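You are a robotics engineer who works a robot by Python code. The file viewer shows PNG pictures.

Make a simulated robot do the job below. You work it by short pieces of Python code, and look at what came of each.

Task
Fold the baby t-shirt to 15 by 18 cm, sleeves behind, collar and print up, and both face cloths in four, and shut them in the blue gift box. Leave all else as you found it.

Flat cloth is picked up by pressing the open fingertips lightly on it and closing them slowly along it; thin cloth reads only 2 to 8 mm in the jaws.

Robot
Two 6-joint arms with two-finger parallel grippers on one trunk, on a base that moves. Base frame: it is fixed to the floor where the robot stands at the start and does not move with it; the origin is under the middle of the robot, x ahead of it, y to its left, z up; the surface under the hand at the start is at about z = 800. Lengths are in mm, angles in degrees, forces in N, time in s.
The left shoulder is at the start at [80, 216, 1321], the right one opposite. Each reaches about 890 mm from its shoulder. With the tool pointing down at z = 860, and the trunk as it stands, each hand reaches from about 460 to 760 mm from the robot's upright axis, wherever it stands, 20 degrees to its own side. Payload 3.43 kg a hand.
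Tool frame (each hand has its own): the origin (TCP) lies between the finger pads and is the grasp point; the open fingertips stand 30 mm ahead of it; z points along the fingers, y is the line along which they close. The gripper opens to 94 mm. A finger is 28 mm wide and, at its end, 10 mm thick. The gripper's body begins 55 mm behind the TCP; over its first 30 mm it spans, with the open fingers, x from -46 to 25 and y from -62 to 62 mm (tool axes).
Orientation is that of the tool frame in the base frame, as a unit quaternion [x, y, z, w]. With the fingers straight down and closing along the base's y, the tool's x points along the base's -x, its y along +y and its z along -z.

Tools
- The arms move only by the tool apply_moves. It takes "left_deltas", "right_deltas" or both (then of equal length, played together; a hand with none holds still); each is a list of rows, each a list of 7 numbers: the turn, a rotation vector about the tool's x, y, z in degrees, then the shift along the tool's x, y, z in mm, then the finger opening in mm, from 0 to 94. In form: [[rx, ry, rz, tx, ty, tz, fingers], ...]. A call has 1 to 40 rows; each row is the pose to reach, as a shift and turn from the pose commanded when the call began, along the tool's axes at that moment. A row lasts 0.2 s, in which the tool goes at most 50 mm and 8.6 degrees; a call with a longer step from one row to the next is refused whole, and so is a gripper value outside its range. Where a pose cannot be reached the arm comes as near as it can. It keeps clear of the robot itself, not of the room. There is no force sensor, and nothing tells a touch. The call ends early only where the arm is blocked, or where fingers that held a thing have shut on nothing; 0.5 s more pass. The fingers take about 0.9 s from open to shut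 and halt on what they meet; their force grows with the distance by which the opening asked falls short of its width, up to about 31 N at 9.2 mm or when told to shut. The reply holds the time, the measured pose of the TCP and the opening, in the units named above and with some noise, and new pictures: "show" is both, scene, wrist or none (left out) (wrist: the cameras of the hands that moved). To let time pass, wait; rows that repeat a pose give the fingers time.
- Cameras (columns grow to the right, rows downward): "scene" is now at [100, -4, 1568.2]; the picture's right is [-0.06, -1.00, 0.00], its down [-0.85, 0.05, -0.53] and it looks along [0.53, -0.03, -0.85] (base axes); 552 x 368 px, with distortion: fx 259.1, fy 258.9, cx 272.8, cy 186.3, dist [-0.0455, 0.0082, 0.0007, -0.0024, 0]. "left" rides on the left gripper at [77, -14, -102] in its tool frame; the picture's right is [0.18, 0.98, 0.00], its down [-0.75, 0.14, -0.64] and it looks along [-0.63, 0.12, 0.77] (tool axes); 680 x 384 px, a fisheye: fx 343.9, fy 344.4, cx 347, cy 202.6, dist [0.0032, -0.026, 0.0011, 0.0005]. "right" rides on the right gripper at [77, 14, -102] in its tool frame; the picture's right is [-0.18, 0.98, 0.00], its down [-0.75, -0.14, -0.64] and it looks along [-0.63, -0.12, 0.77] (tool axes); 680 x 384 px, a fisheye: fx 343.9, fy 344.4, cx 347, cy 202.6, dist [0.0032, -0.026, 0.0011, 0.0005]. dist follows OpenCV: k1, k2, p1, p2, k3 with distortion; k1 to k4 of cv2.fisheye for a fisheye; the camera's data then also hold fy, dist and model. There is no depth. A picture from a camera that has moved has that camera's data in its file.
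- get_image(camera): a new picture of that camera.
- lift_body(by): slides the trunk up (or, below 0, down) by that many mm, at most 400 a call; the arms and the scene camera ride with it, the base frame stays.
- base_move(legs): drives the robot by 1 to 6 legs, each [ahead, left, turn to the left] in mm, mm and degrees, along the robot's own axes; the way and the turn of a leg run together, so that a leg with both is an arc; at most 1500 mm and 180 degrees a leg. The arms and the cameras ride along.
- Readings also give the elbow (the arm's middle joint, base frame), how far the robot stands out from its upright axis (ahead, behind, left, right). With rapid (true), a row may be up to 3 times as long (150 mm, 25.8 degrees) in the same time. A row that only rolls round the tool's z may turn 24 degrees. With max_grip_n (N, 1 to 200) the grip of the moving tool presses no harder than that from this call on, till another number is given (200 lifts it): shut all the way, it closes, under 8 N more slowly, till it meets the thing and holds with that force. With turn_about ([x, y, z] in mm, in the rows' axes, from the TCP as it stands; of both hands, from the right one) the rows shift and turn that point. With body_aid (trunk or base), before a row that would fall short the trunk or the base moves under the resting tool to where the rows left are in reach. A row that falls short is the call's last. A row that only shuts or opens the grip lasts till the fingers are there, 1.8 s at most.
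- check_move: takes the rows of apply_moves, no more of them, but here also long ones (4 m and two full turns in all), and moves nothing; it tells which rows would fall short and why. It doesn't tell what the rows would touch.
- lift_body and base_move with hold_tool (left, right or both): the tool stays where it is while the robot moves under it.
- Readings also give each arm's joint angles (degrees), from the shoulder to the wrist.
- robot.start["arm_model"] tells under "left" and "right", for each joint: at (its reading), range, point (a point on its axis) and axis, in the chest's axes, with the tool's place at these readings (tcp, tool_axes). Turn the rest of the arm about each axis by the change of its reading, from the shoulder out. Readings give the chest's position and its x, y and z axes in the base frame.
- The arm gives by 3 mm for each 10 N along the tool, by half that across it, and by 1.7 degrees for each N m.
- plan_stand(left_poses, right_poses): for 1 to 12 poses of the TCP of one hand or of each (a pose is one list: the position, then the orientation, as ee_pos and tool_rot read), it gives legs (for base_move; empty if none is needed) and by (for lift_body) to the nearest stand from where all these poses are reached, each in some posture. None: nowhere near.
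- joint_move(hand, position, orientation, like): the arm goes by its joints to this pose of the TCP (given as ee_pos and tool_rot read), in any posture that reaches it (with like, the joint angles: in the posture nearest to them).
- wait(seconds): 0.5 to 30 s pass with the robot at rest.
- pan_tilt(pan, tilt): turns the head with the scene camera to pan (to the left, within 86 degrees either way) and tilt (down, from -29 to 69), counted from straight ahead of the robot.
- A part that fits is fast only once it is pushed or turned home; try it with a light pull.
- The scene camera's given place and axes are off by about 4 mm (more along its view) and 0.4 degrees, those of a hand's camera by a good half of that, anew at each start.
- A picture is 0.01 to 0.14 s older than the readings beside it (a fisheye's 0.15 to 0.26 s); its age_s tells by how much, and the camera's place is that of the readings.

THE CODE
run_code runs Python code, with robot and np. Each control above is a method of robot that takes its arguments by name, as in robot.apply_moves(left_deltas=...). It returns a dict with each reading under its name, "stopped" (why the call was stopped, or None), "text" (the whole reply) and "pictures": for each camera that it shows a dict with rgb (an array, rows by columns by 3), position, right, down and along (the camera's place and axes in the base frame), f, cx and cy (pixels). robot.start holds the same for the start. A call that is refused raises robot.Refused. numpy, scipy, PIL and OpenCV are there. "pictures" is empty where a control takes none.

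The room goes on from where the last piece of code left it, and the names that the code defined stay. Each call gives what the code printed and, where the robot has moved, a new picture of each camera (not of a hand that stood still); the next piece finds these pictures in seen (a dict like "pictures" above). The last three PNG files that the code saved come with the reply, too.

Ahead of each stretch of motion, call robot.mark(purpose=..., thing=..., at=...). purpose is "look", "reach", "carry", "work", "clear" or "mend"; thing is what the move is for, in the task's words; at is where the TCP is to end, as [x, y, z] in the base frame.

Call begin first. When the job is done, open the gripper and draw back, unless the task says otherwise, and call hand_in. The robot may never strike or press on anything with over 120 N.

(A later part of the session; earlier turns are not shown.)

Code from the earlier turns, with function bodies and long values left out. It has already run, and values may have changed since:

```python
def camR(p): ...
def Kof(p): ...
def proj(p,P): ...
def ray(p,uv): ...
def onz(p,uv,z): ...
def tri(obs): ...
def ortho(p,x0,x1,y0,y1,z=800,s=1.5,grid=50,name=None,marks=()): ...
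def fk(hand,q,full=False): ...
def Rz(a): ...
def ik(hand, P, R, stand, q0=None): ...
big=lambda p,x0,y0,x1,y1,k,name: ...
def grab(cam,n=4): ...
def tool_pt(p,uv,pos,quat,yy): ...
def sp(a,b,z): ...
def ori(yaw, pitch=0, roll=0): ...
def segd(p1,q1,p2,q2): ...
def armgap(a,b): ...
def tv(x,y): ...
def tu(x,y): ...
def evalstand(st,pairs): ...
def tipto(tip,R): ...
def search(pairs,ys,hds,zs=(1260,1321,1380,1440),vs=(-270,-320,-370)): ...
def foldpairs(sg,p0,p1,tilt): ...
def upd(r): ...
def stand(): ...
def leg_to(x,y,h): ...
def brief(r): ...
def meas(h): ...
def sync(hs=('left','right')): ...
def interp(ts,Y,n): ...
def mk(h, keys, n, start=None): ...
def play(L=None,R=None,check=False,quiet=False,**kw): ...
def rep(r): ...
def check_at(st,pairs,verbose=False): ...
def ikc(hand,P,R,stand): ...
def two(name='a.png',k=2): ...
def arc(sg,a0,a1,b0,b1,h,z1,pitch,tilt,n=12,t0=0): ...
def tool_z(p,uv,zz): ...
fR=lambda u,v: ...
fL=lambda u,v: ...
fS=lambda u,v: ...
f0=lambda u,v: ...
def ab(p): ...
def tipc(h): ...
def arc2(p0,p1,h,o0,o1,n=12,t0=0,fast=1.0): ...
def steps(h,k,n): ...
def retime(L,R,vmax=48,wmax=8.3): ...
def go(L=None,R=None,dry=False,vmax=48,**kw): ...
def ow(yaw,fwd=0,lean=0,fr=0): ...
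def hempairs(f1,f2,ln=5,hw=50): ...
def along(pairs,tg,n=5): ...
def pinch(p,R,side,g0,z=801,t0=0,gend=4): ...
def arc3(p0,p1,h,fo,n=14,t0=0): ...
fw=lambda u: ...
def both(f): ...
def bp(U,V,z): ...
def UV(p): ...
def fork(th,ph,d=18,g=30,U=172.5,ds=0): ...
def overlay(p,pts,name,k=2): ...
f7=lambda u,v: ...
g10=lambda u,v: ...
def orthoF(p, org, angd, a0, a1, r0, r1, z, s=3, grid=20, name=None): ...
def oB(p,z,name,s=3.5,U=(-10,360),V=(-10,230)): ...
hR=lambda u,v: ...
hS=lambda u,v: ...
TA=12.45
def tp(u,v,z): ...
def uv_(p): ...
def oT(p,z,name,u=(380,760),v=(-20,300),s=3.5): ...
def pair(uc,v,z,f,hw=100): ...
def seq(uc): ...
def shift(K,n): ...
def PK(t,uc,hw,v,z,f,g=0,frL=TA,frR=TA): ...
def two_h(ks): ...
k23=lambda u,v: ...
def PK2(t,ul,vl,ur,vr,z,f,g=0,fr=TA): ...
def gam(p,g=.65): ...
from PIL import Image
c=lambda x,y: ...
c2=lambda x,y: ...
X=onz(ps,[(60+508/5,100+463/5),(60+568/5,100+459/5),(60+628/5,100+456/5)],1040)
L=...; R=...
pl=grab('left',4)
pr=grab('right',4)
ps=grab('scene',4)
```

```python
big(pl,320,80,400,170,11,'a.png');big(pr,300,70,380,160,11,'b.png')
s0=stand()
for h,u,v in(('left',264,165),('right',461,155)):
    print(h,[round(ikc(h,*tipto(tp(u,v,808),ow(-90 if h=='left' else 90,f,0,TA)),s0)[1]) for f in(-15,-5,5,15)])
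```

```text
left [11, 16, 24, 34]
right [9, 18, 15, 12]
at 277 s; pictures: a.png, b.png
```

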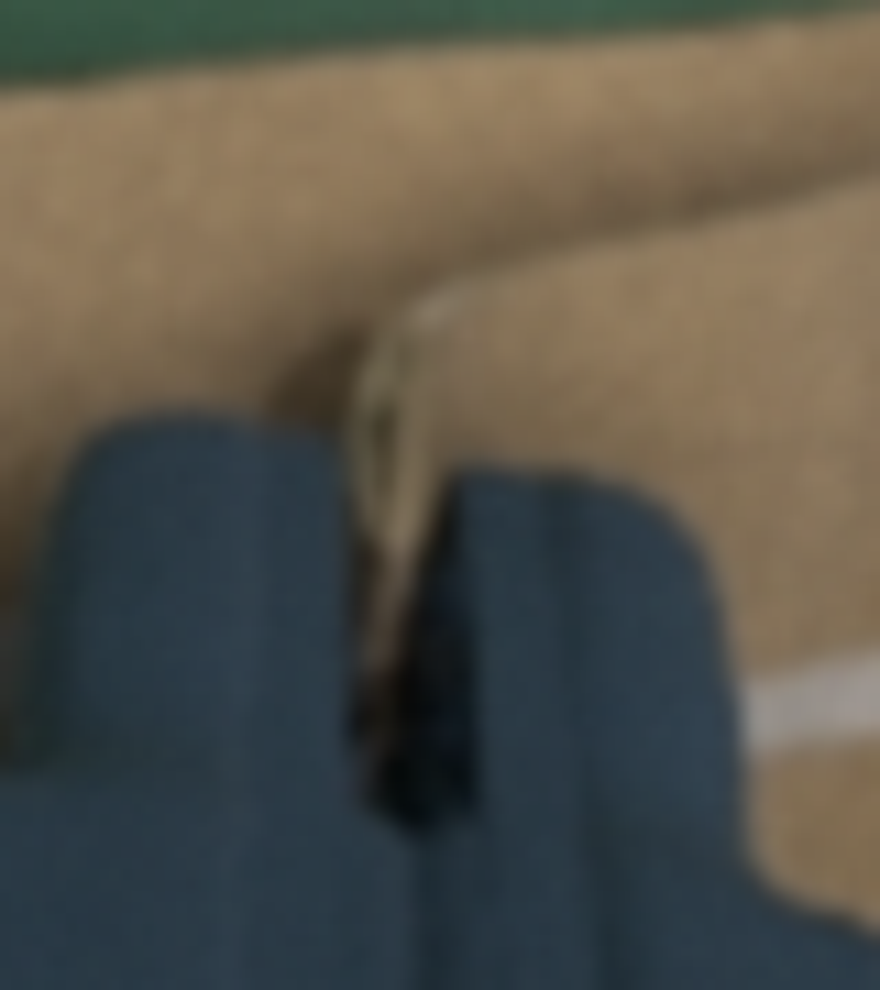

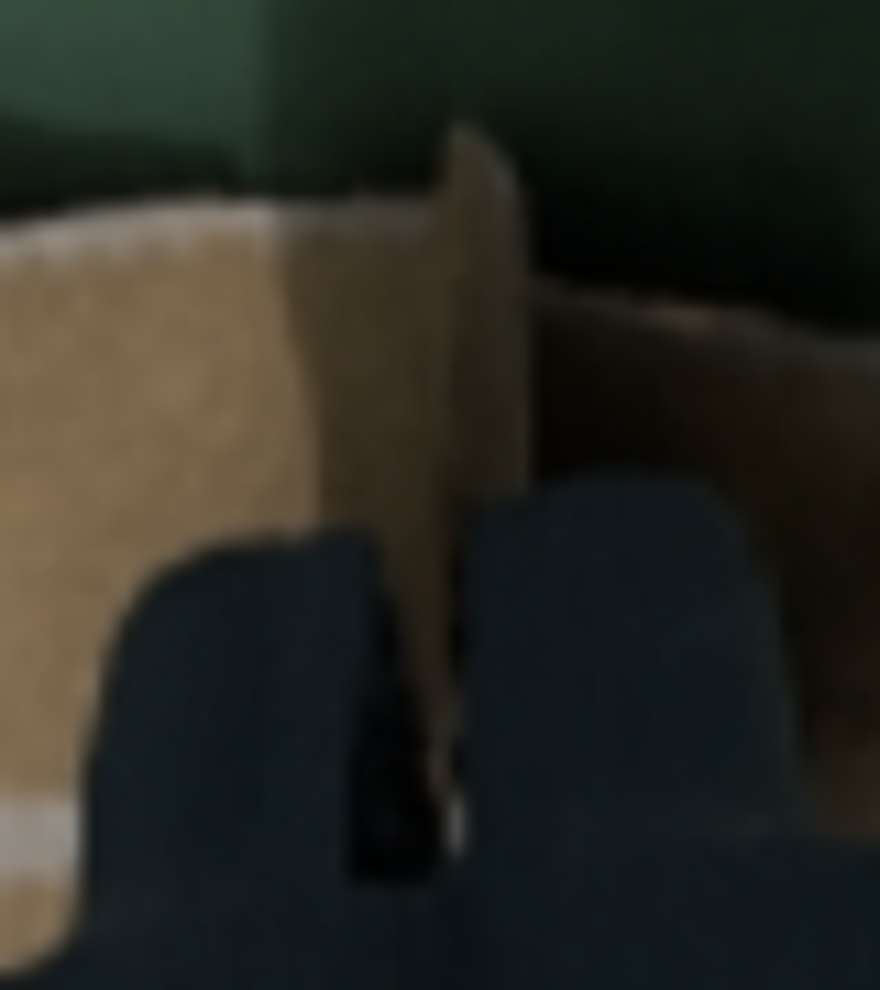

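```python
robot.mark(purpose='clear',thing='tan face cloth',at=list(map(float,tipto(tp(263,146,808),ow(-90,-5,0,TA))[0])))
L,R=two_h([PK2(2,263,184,461,172,814,22,14),PK2(4,263,181,461,169,813,12,28),PK2(6,263,171,461,161,808.5,0,28),PK2(9,263,146,461,142,807,-5,28),PK2(11,260,146,470,142,835,0,28)])
R=[(k[0],k[1]-np.array([0,0,2]),k[2],k[3]) for k in R]
L+=[(16,tp(250,185,868),ow(-42,3,0,TA),32),(22,tp(250,222,856),ori(TA,0,-4),34)]
R+=[(16,tp(590,160,880),ow(45,8,0,TA),30),(22,tp(650,190,880),ori(TA,10,0),30)]
go(L,R,dry=True)
```

```text
left max step 16.0 8.0 margins [46, 41, 36, 30, 24, 20, 18, 16, 15, 15, 14, 14, 13, 13, 13, 13, 13, 13, 12, 13, 13, 13, 13, 13, 14, 14, 14]
right max step 19.5 7.5 margins [9, 11, 12, 14, 15, 17, 17, 17, 17, 16, 16, 16, 17, 17, 16, 15, 15, 14, 14, 15, 15, 16, 16, 16, 17, 17, 17]
gap [106, 108, 109, 110, 111, 111, 111, 112, 113, 117, 123, 133, 147, 163, 180, 198, 214, 229, 240, 250, 261, 271, 282, 292, 299, 305, 306]
every row is in reach
at 277 s; pictures: scene
```

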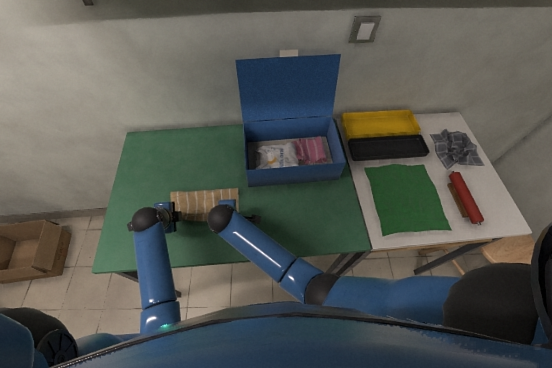

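```python
r=go(L[:5],R[:5])
pl=grab('left',4);pr=grab('right',4);ps=grab('scene',4)
oT(pl,805,'a.png',u=(210,530),v=(110,330),s=3.5)
oT(pr,805,'b.png',u=(210,530),v=(110,330),s=3.5)
oT(ps,805,'c.png',u=(210,530),v=(110,330),s=3.5)
```

```text
t 280.3 stopped None chest z 1405.3
  left tip [549.  -40.7 834.6] err [-1.6 -0.3 -0.4] rot err 0.5 gap 28.5 [13.2, 5.1, 0.0, 95.5, 0.1, -100.6, -102.7]
  right tip [ 594.4 -245.4  835.1] err [2.4 0.9 2.1] rot err 0.5 gap 28.2 [-39.2, 21.6, 0.0, 73.0, 0.2, -94.2, -50.6]
["left joints allow a turn about the tool's z of: [70.0, -270.0]", "right joints allow a turn about the tool's z of: [220.0, -120.0]"]
at 280 s; pictures: scene, right, left, a.png, b.png, c.png
```

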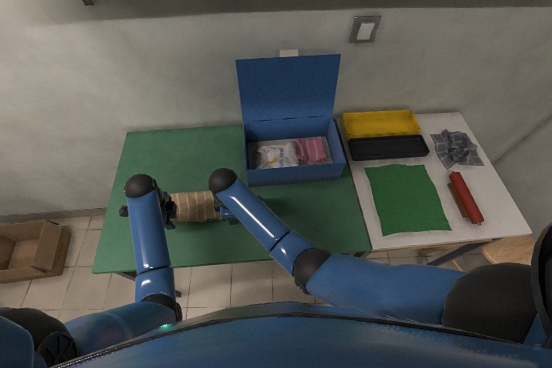

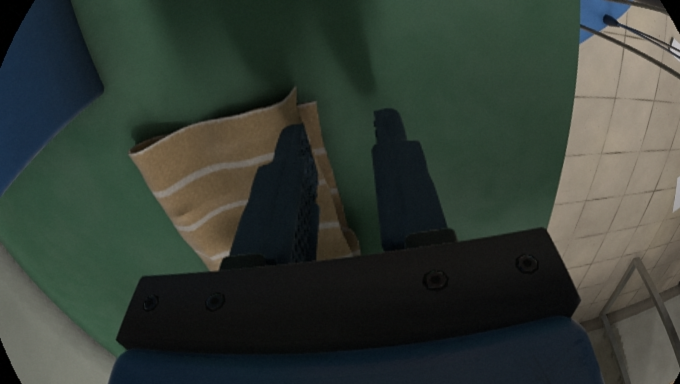

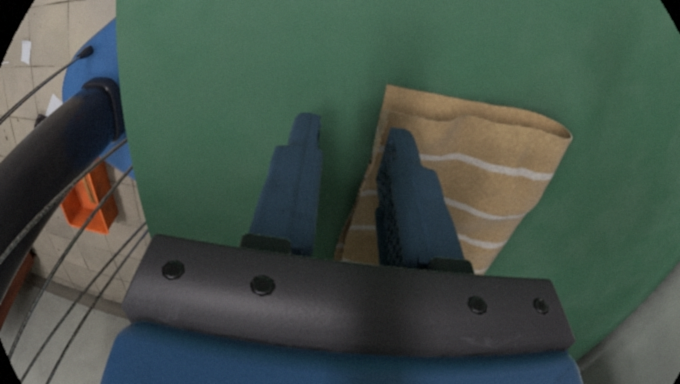

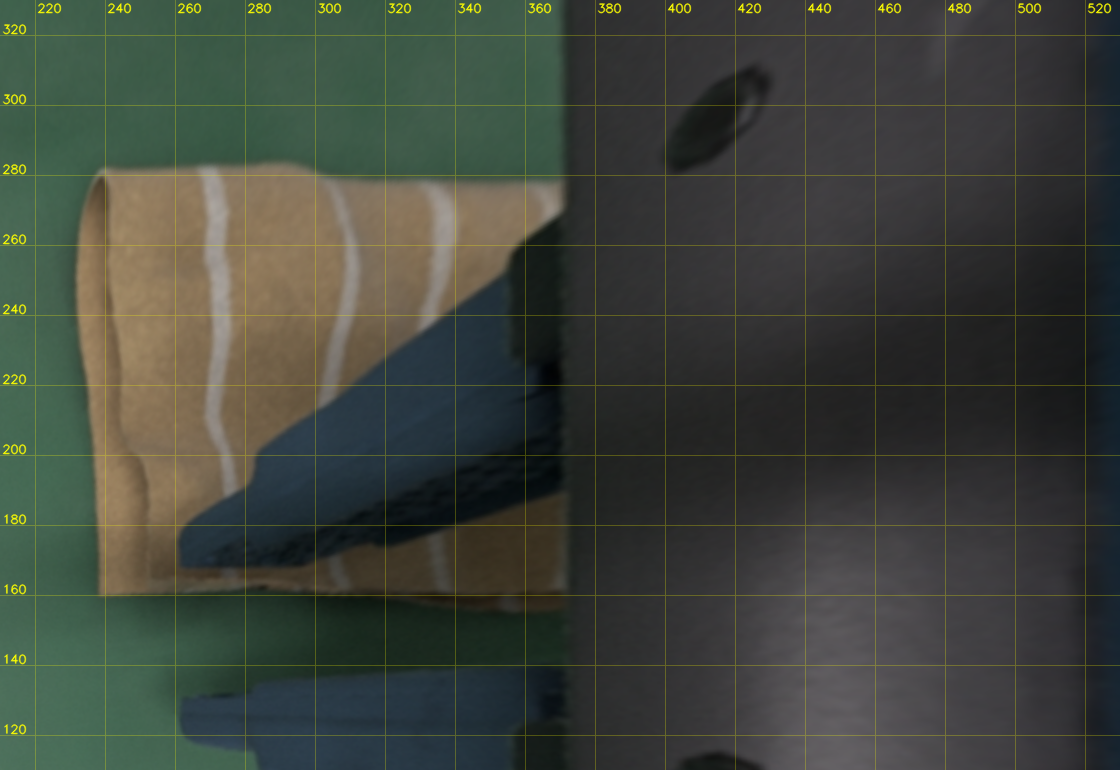

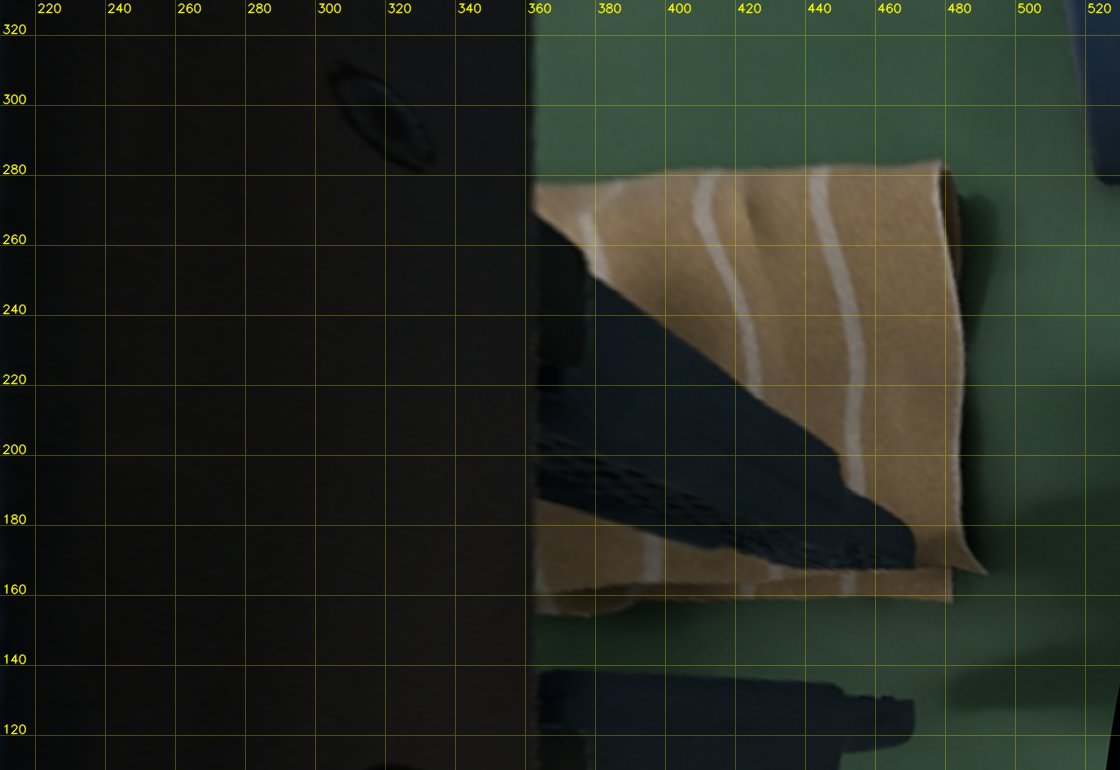

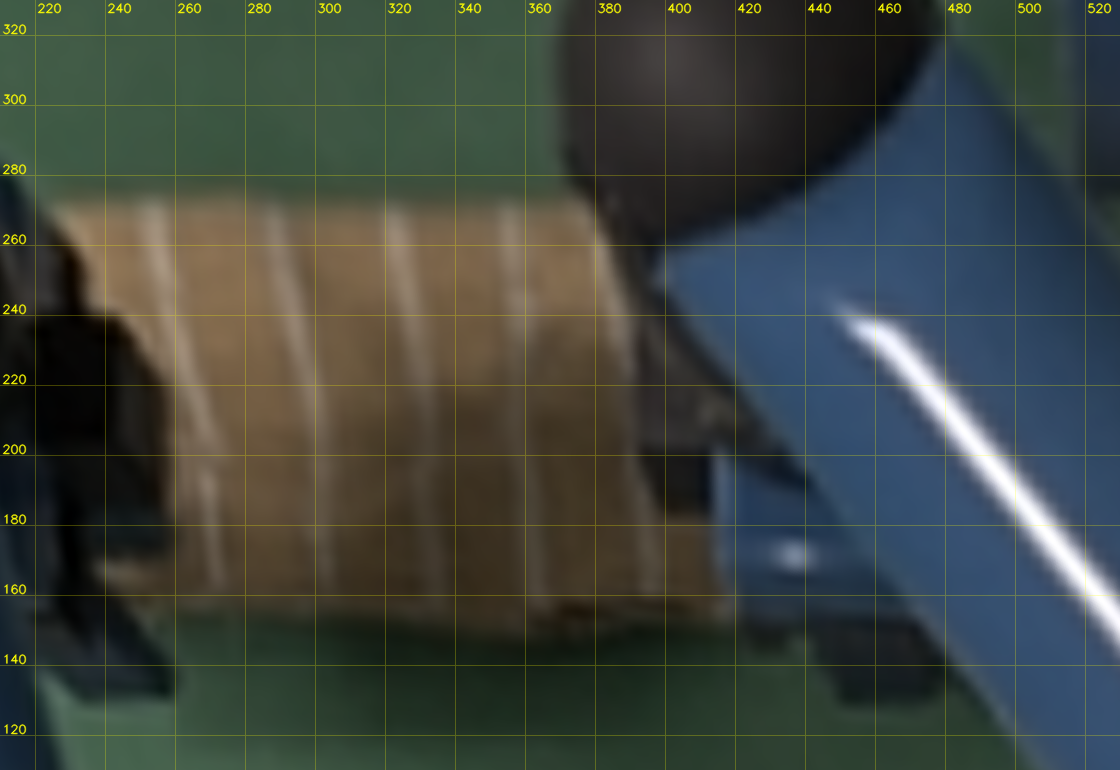

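```python
RP=ori(TA,0,-4)
robot.mark(purpose='reach',thing='tan face cloth',at=list(map(float,tipto(tp(247,220,800),RP)[0])))
L=[(6,tp(252,180,862),ow(-44,2,0,TA),32),(12,tp(247,218,842),RP,34)]
R=[(6,tp(620,150,872),ow(45,6,0,TA),30),(12,tp(730,170,880),ori(TA,10,0),30)]
r=go(L,R)
pl=grab('left',4);ps=grab('scene',4)
oT(pl,805,'a.png',u=(190,510),v=(110,330),s=3.5)
oT(ps,805,'c.png',u=(190,510),v=(110,330),s=3.5)
```

```text
t 283.9 stopped None chest z 1405.4
  left tip [616.9 -12.6 841.6] err [-1.3 -0.4 -0.4] rot err 0.5 gap 34.6 [14.7, 18.0, 0.0, 79.3, 4.1, -98.6, -13.7]
  right tip [ 676.5 -494.1  881.6] err [1.2 0.1 1.6] rot err 0.6 gap 28.2 [-7.4, 2.8, 0.0, 106.1, -0.9, -98.8, 7.4]
["left joints allow a turn about the tool's z of: [150.0, -180.0]", "right joints allow a turn about the tool's z of: [160.0, -180.0]"]
at 284 s; pictures: scene, right, left, a.png, c.png
```

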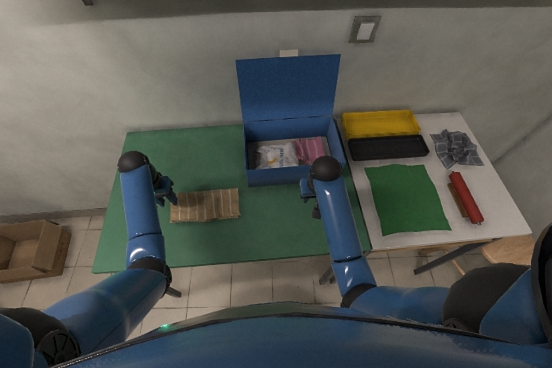

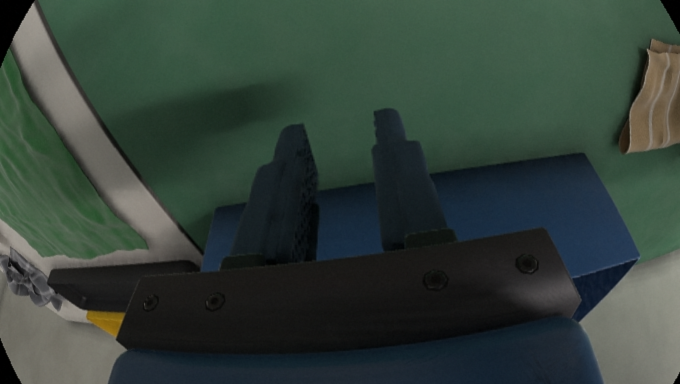

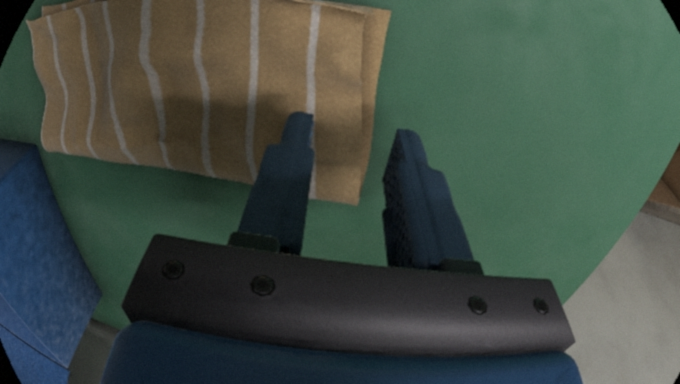

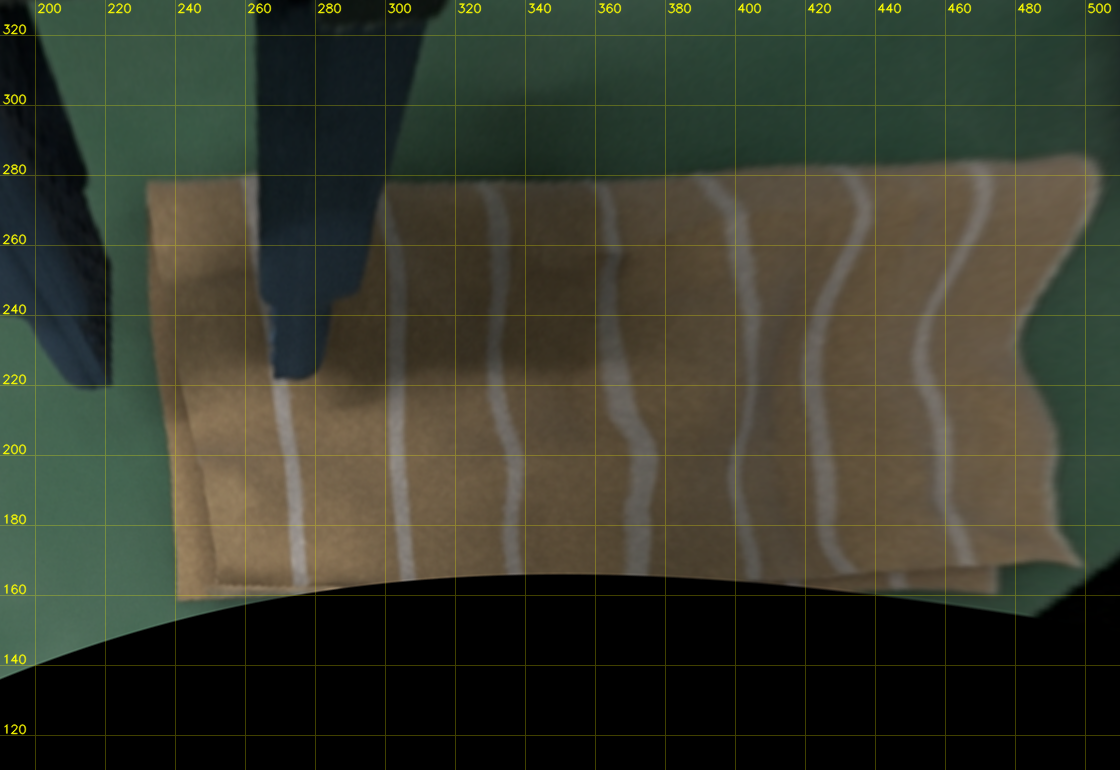

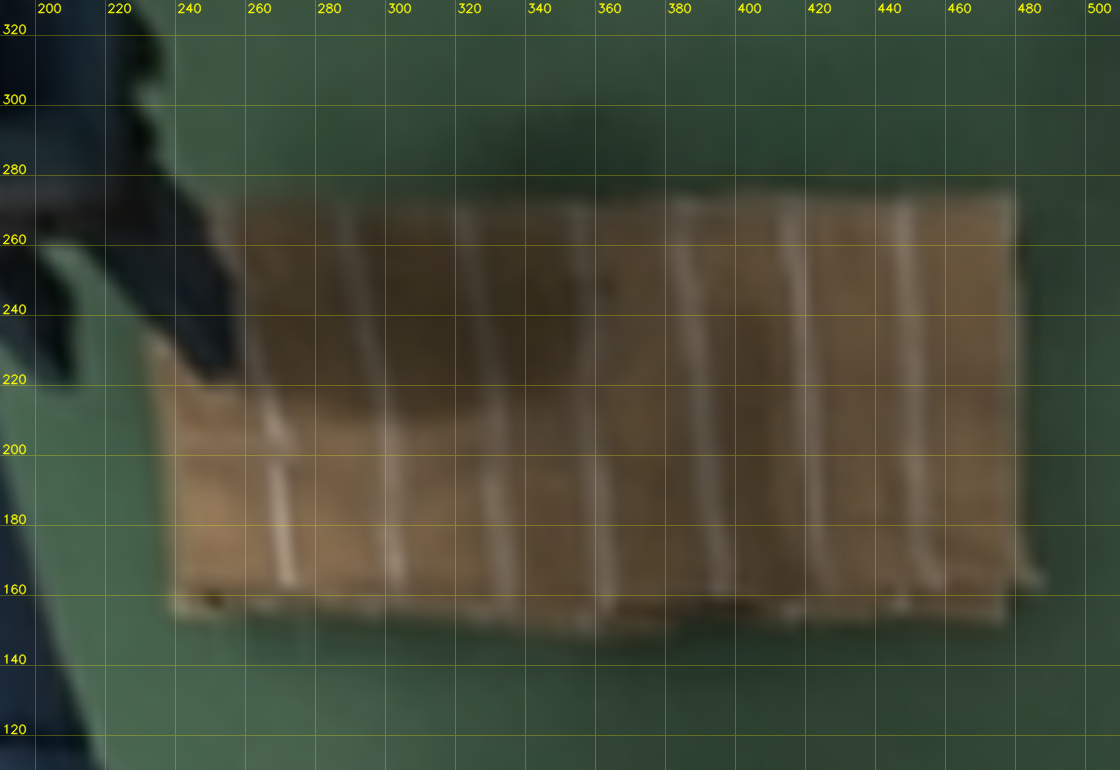

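```python
p=tp(248,219,800)
L=[(2,tp(248,219,815),RP,34),(4,p,RP,34)]+pinch(p,RP,-1,34,z=800,t0=4)
r=go(L=L)
pl=grab('left',4)
big(pl,200,0,480,230,4,'a.png')
p0=tipc('left');print(uv_(p0))
```

```text
t 286.7 stopped None chest z 1405.4
  left tip [621.2 -27.6 801.9] err [-1.3 -0.   1.9] rot err 0.3 gap 4.3 [12.6, 17.8, 0.0, 72.4, 3.7, -91.2, -12.3]
  right tip [ 675.7 -494.2  881.4] err [0.4 0.  1.4] rot err 0.5 gap 28.2 [-7.5, 2.8, 0.0, 106.1, -0.9, -98.7, 7.4]
["left joints allow a turn about the tool's z of: [160.0, -180.0]"]
[263. 219.]
at 287 s; pictures: scene, left, a.png
```

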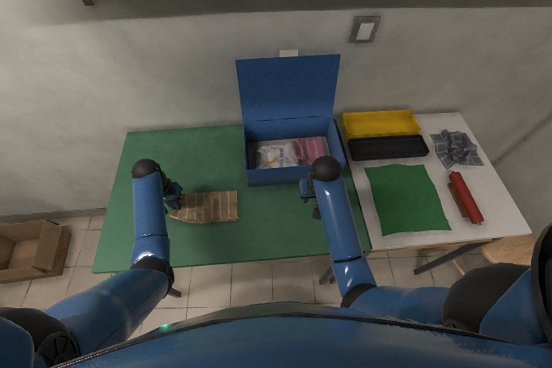

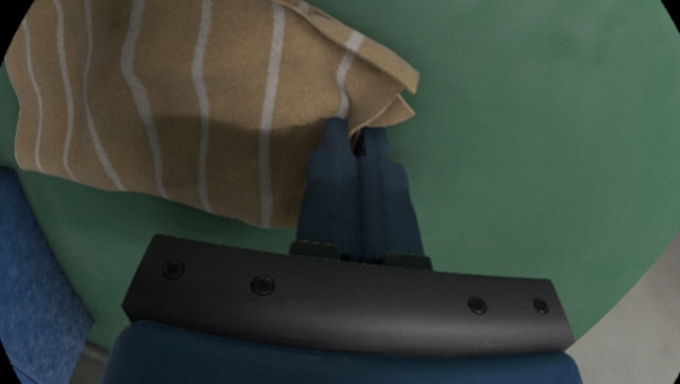

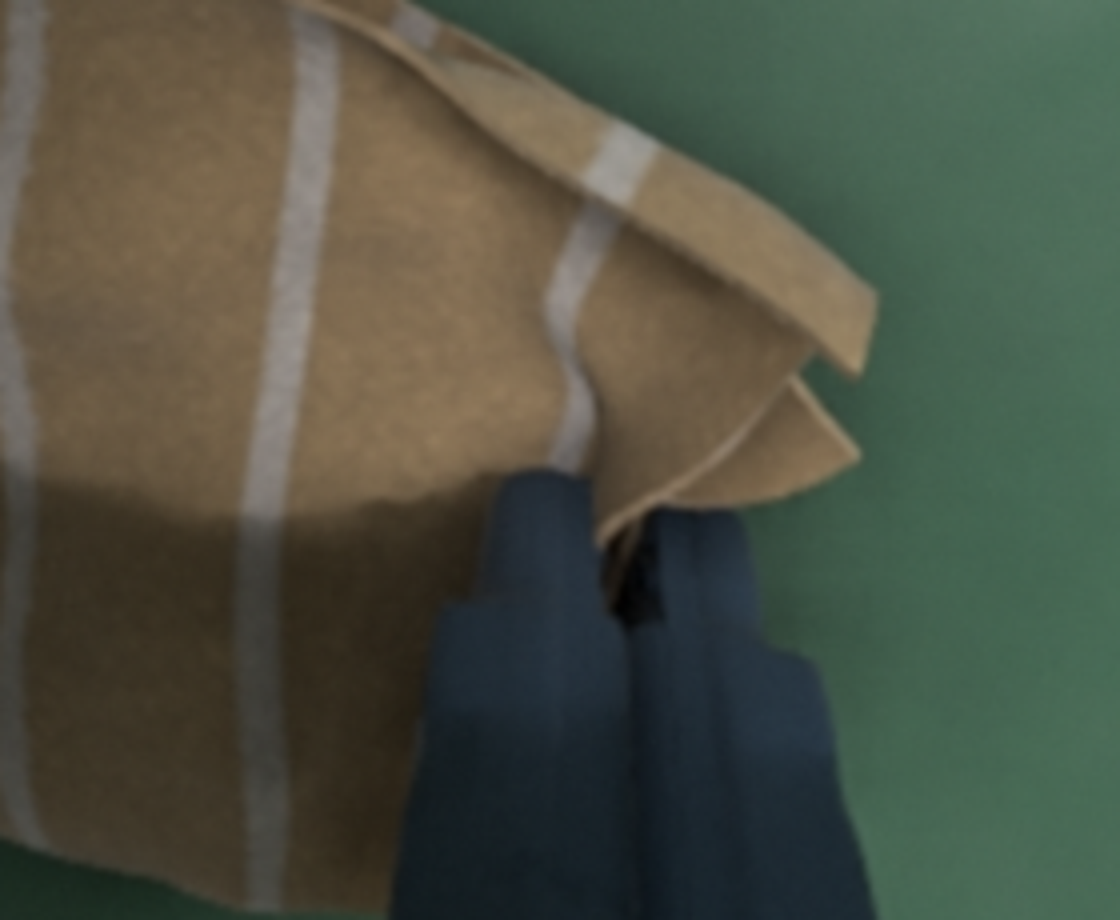

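```python
ps=grab('scene',6)
oT(ps,805,'c.png',u=(190,510),v=(110,330),s=3.5)
oT(pl,805,'a.png',u=(190,510),v=(110,330),s=3.5)
```

```text
at 287 s; pictures: c.png, a.png
```

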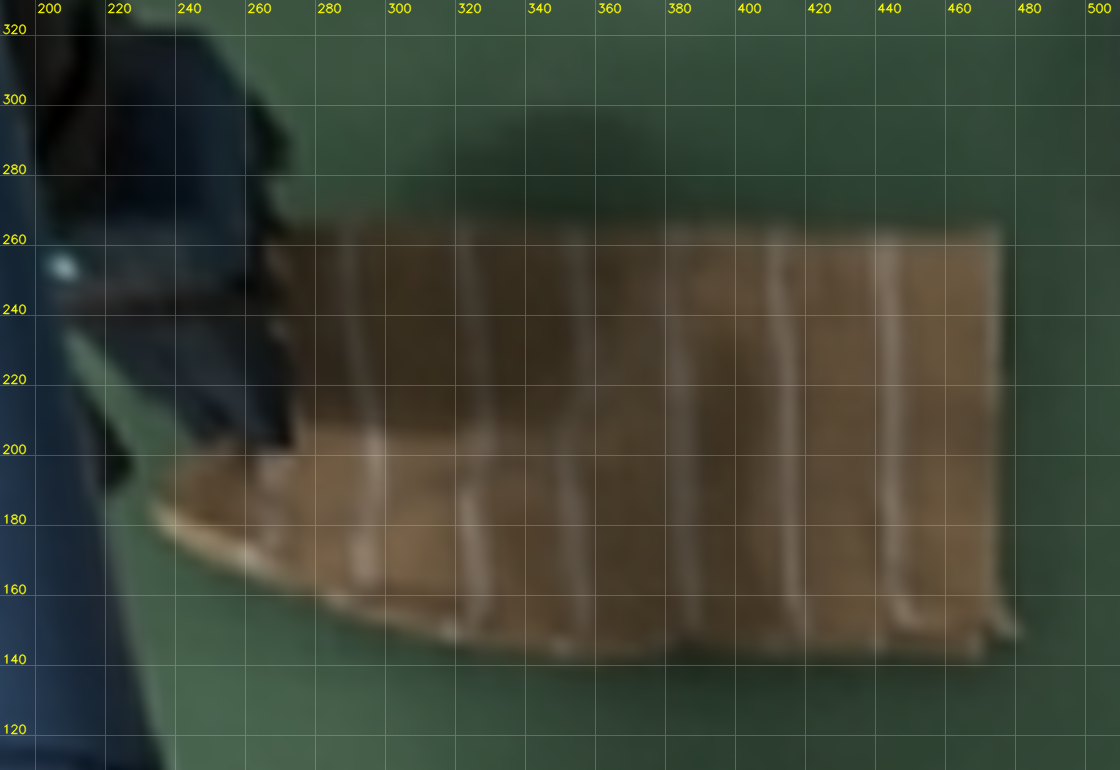

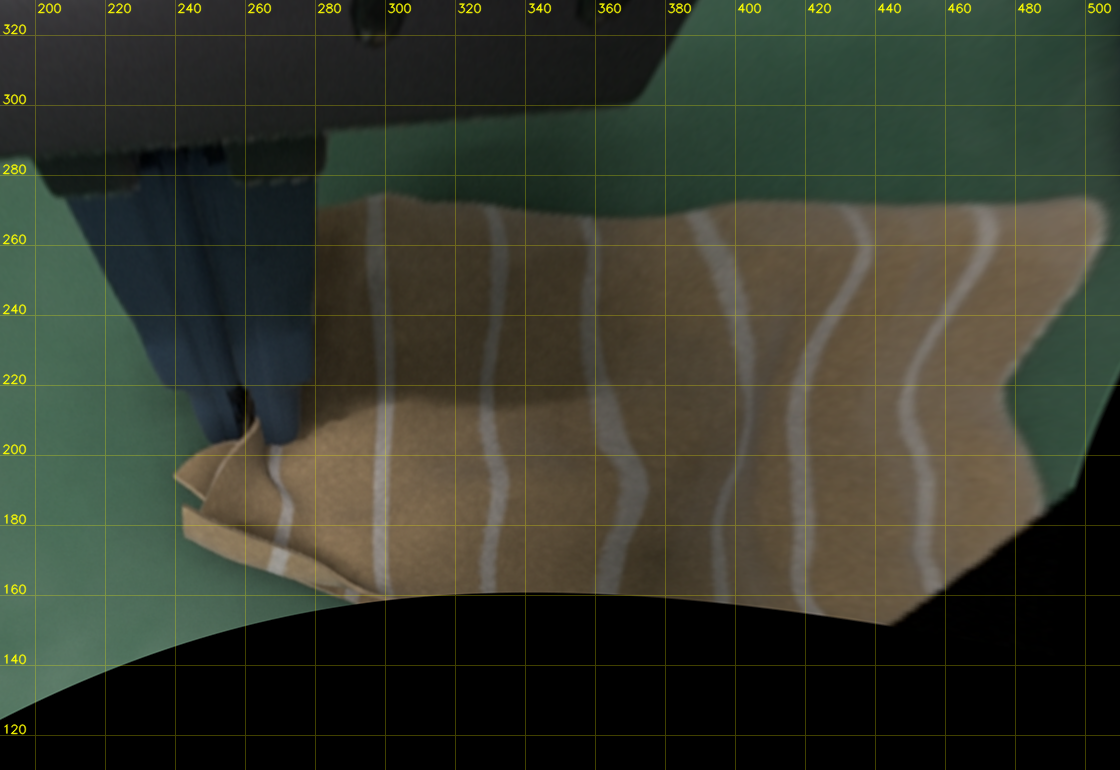

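```python
p1=tp(459,208,816)
robot.mark(purpose='work',thing='tan face cloth',at=list(map(float,tipto(p1,ori(TA-3,2,38))[0])))
L=arc3(p0,p1,88,lambda u:ori(TA-3*u,2*u,-4+42*u),14)
go(L=L,dry=True)
```

```text
left max step 28.0 3.9 margins [22, 20, 17, 14, 11, 9, 7, 7, 8, 10, 12, 14, 17, 19]
gap [327, 327, 327, 326, 300, 266, 226, 186, 149, 116, 90, 71, 58, 50]
every row is in reach
at 287 s; pictures: scene
```

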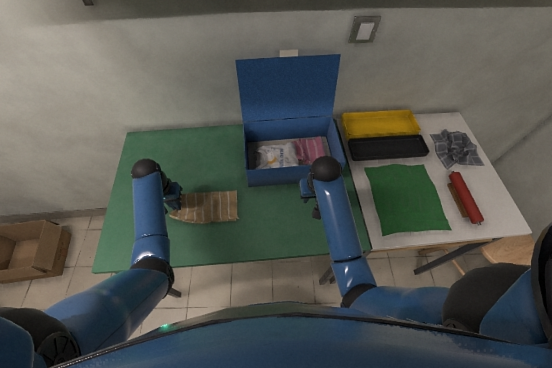

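```python
L=arc3(p0,p1,88,lambda u:ori(TA-3*u,2*u,-4+37*u),14)
r=go(L=L)
pl=grab('left',4);ps=grab('scene',6)
oT(ps,808,'c.png',u=(300,540),v=(110,310),s=4.5)
oT(pl,808,'a.png',u=(300,540),v=(110,310),s=4.5)
Image.fromarray(pl['rgb']).resize((1360,768),Image.BICUBIC).save('b.png')
```

```text
t 289.9 stopped None chest z 1405.4
  left tip [ 653.2 -222.   816.2] err [-0.9 -0.6  0.2] rot err 0.3 gap 2.9 [-29.2, 23.4, 0.0, 59.9, -30.3, -96.4, 26.0]
  right tip [ 676.3 -494.2  881.2] err [0.9 0.  1.2] rot err 0.5 gap 28.2 [-7.5, 2.8, 0.0, 106.1, -0.9, -98.7, 7.4]
["left joints allow a turn about the tool's z of: [190.0, -140.0]"]
at 290 s; pictures: scene, left, c.png, a.png, b.png
```

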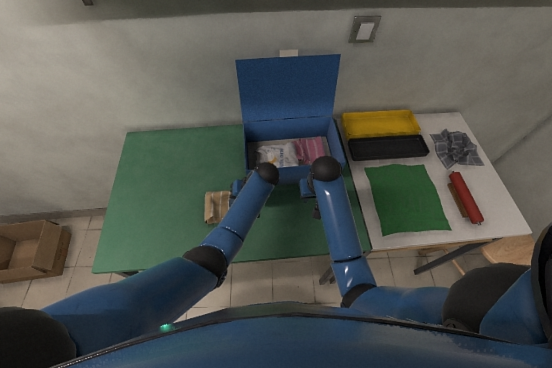

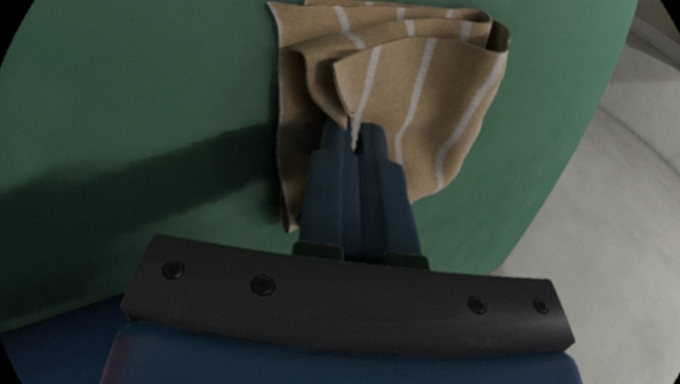

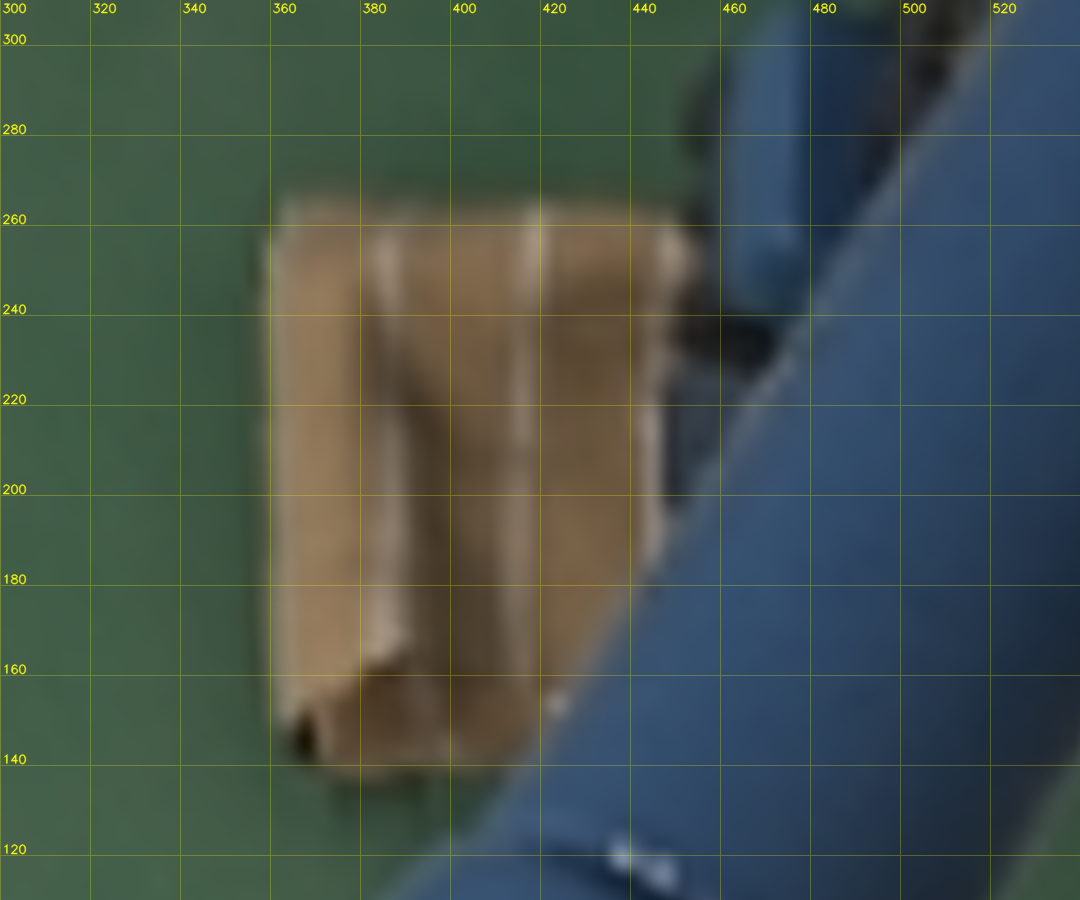

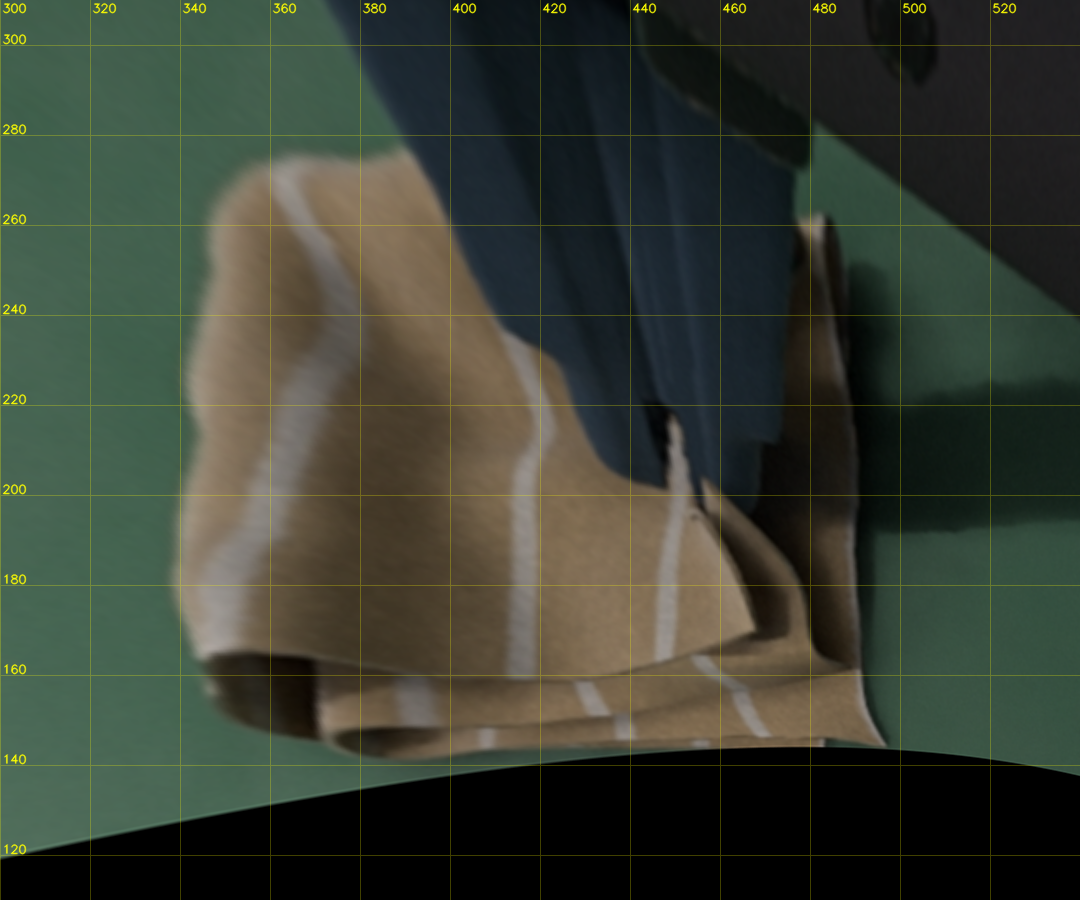

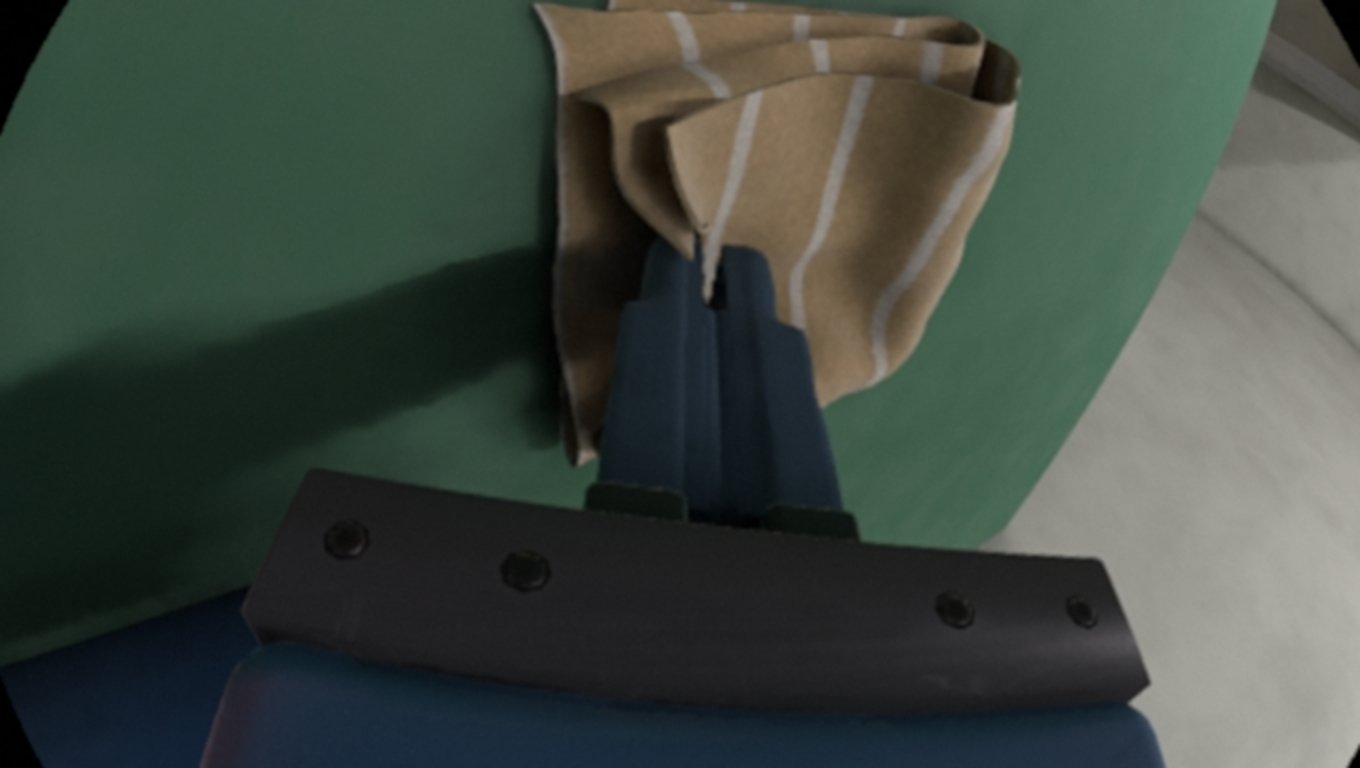

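```python
RE=ori(TA-4,2,33)
r=go(L=[(2,tp(474,203,817),RE,0)])
pl=grab('left',4);ps=grab('scene',6)
oT(ps,808,'c.png',u=(300,540),v=(110,310),s=4.5)
oT(pl,808,'a.png',u=(300,540),v=(110,310),s=4.5)
```

```text
t 290.6 stopped None chest z 1405.3
  left tip [ 650.8 -237.6  817.3] err [-1.7 -0.5  0.3] rot err 0.3 gap 2.9 [-31.1, 23.4, 0.0, 60.0, -30.1, -97.0, 26.6]
  right tip [ 676.1 -494.3  881.3] err [ 0.7 -0.1  1.3] rot err 0.5 gap 28.2 [-7.5, 2.8, 0.0, 106.1, -0.9, -98.7, 7.4]
["left joints allow a turn about the tool's z of: [190.0, -140.0]"]
at 291 s; pictures: scene, left, c.png, a.png
```

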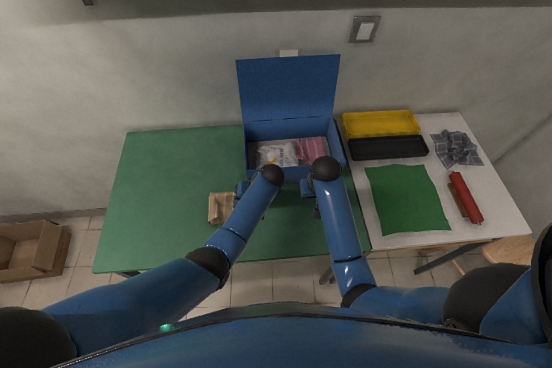

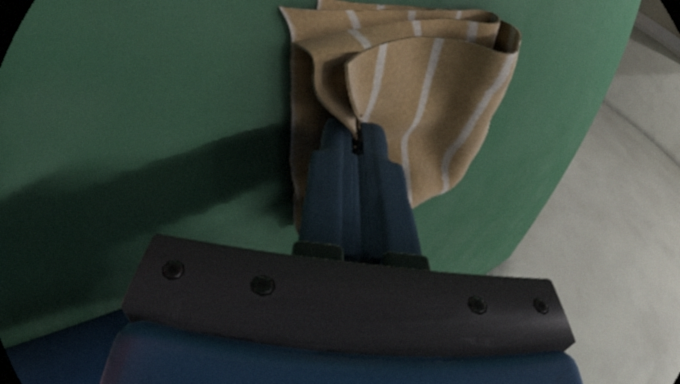

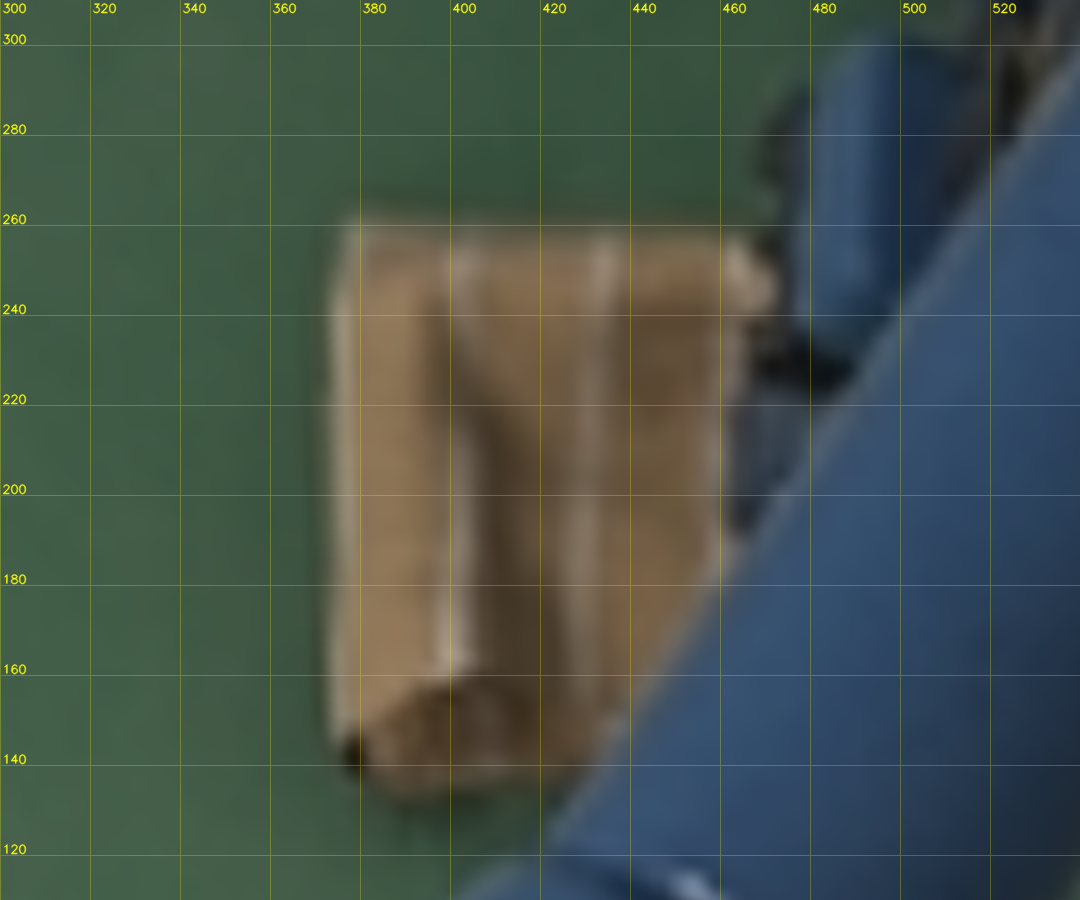

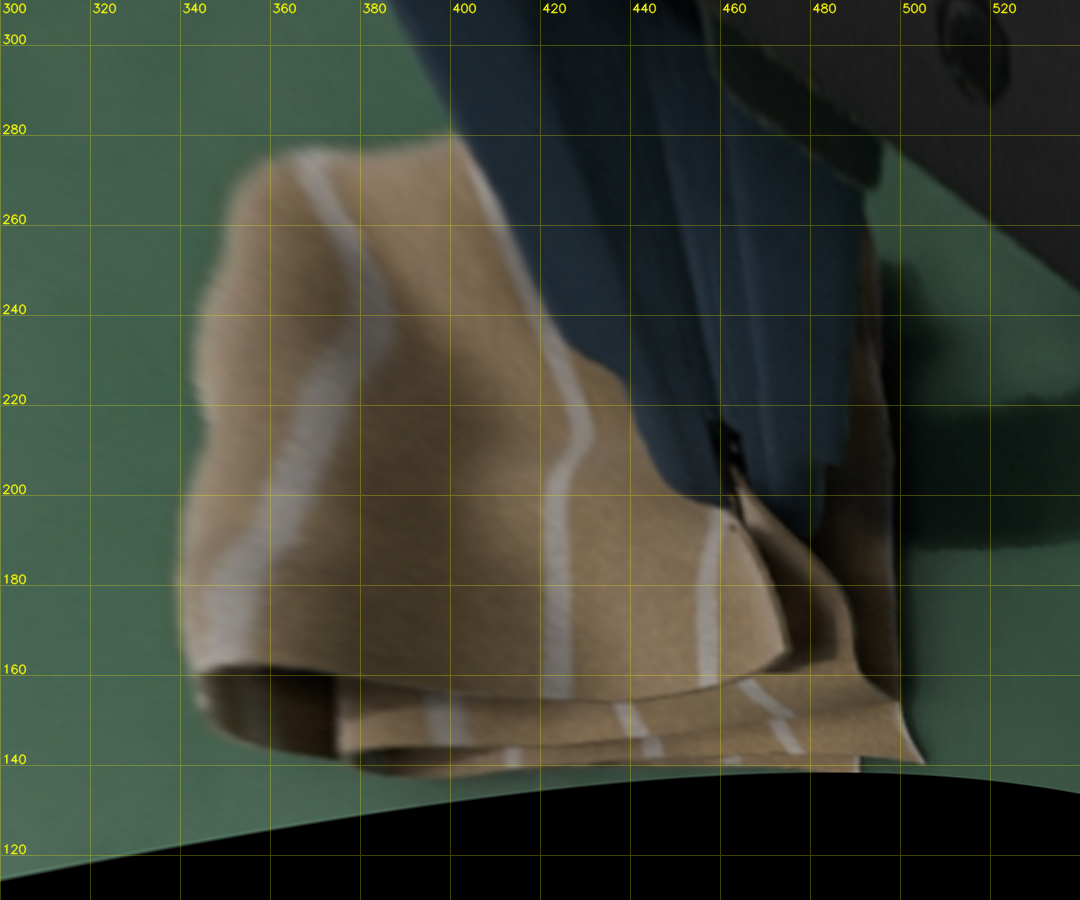

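```python
pl2=grab('left',4);ps2=grab('scene',6)
print(uv_(pl['position']),pl['position'][2],uv_(pl2['position']),pl2['position'][2],pl2.get('age_s'),ps['position'],ps2['position'])
oT(ps2,808,'c.png',u=(300,540),v=(110,310),s=4.5)
oT(pl2,808,'a.png',u=(300,540),v=(110,310),s=4.5)
big(pl2,260,0,540,240,4,'b.png')
```

```text
[551.4 114.8] 918.0 [551.4 114.8] 918.0 0.215 [ 262.6 -421.3 1649.9] [ 262.6 -421.3 1649.9]
at 291 s; pictures: c.png, a.png, b.png
```

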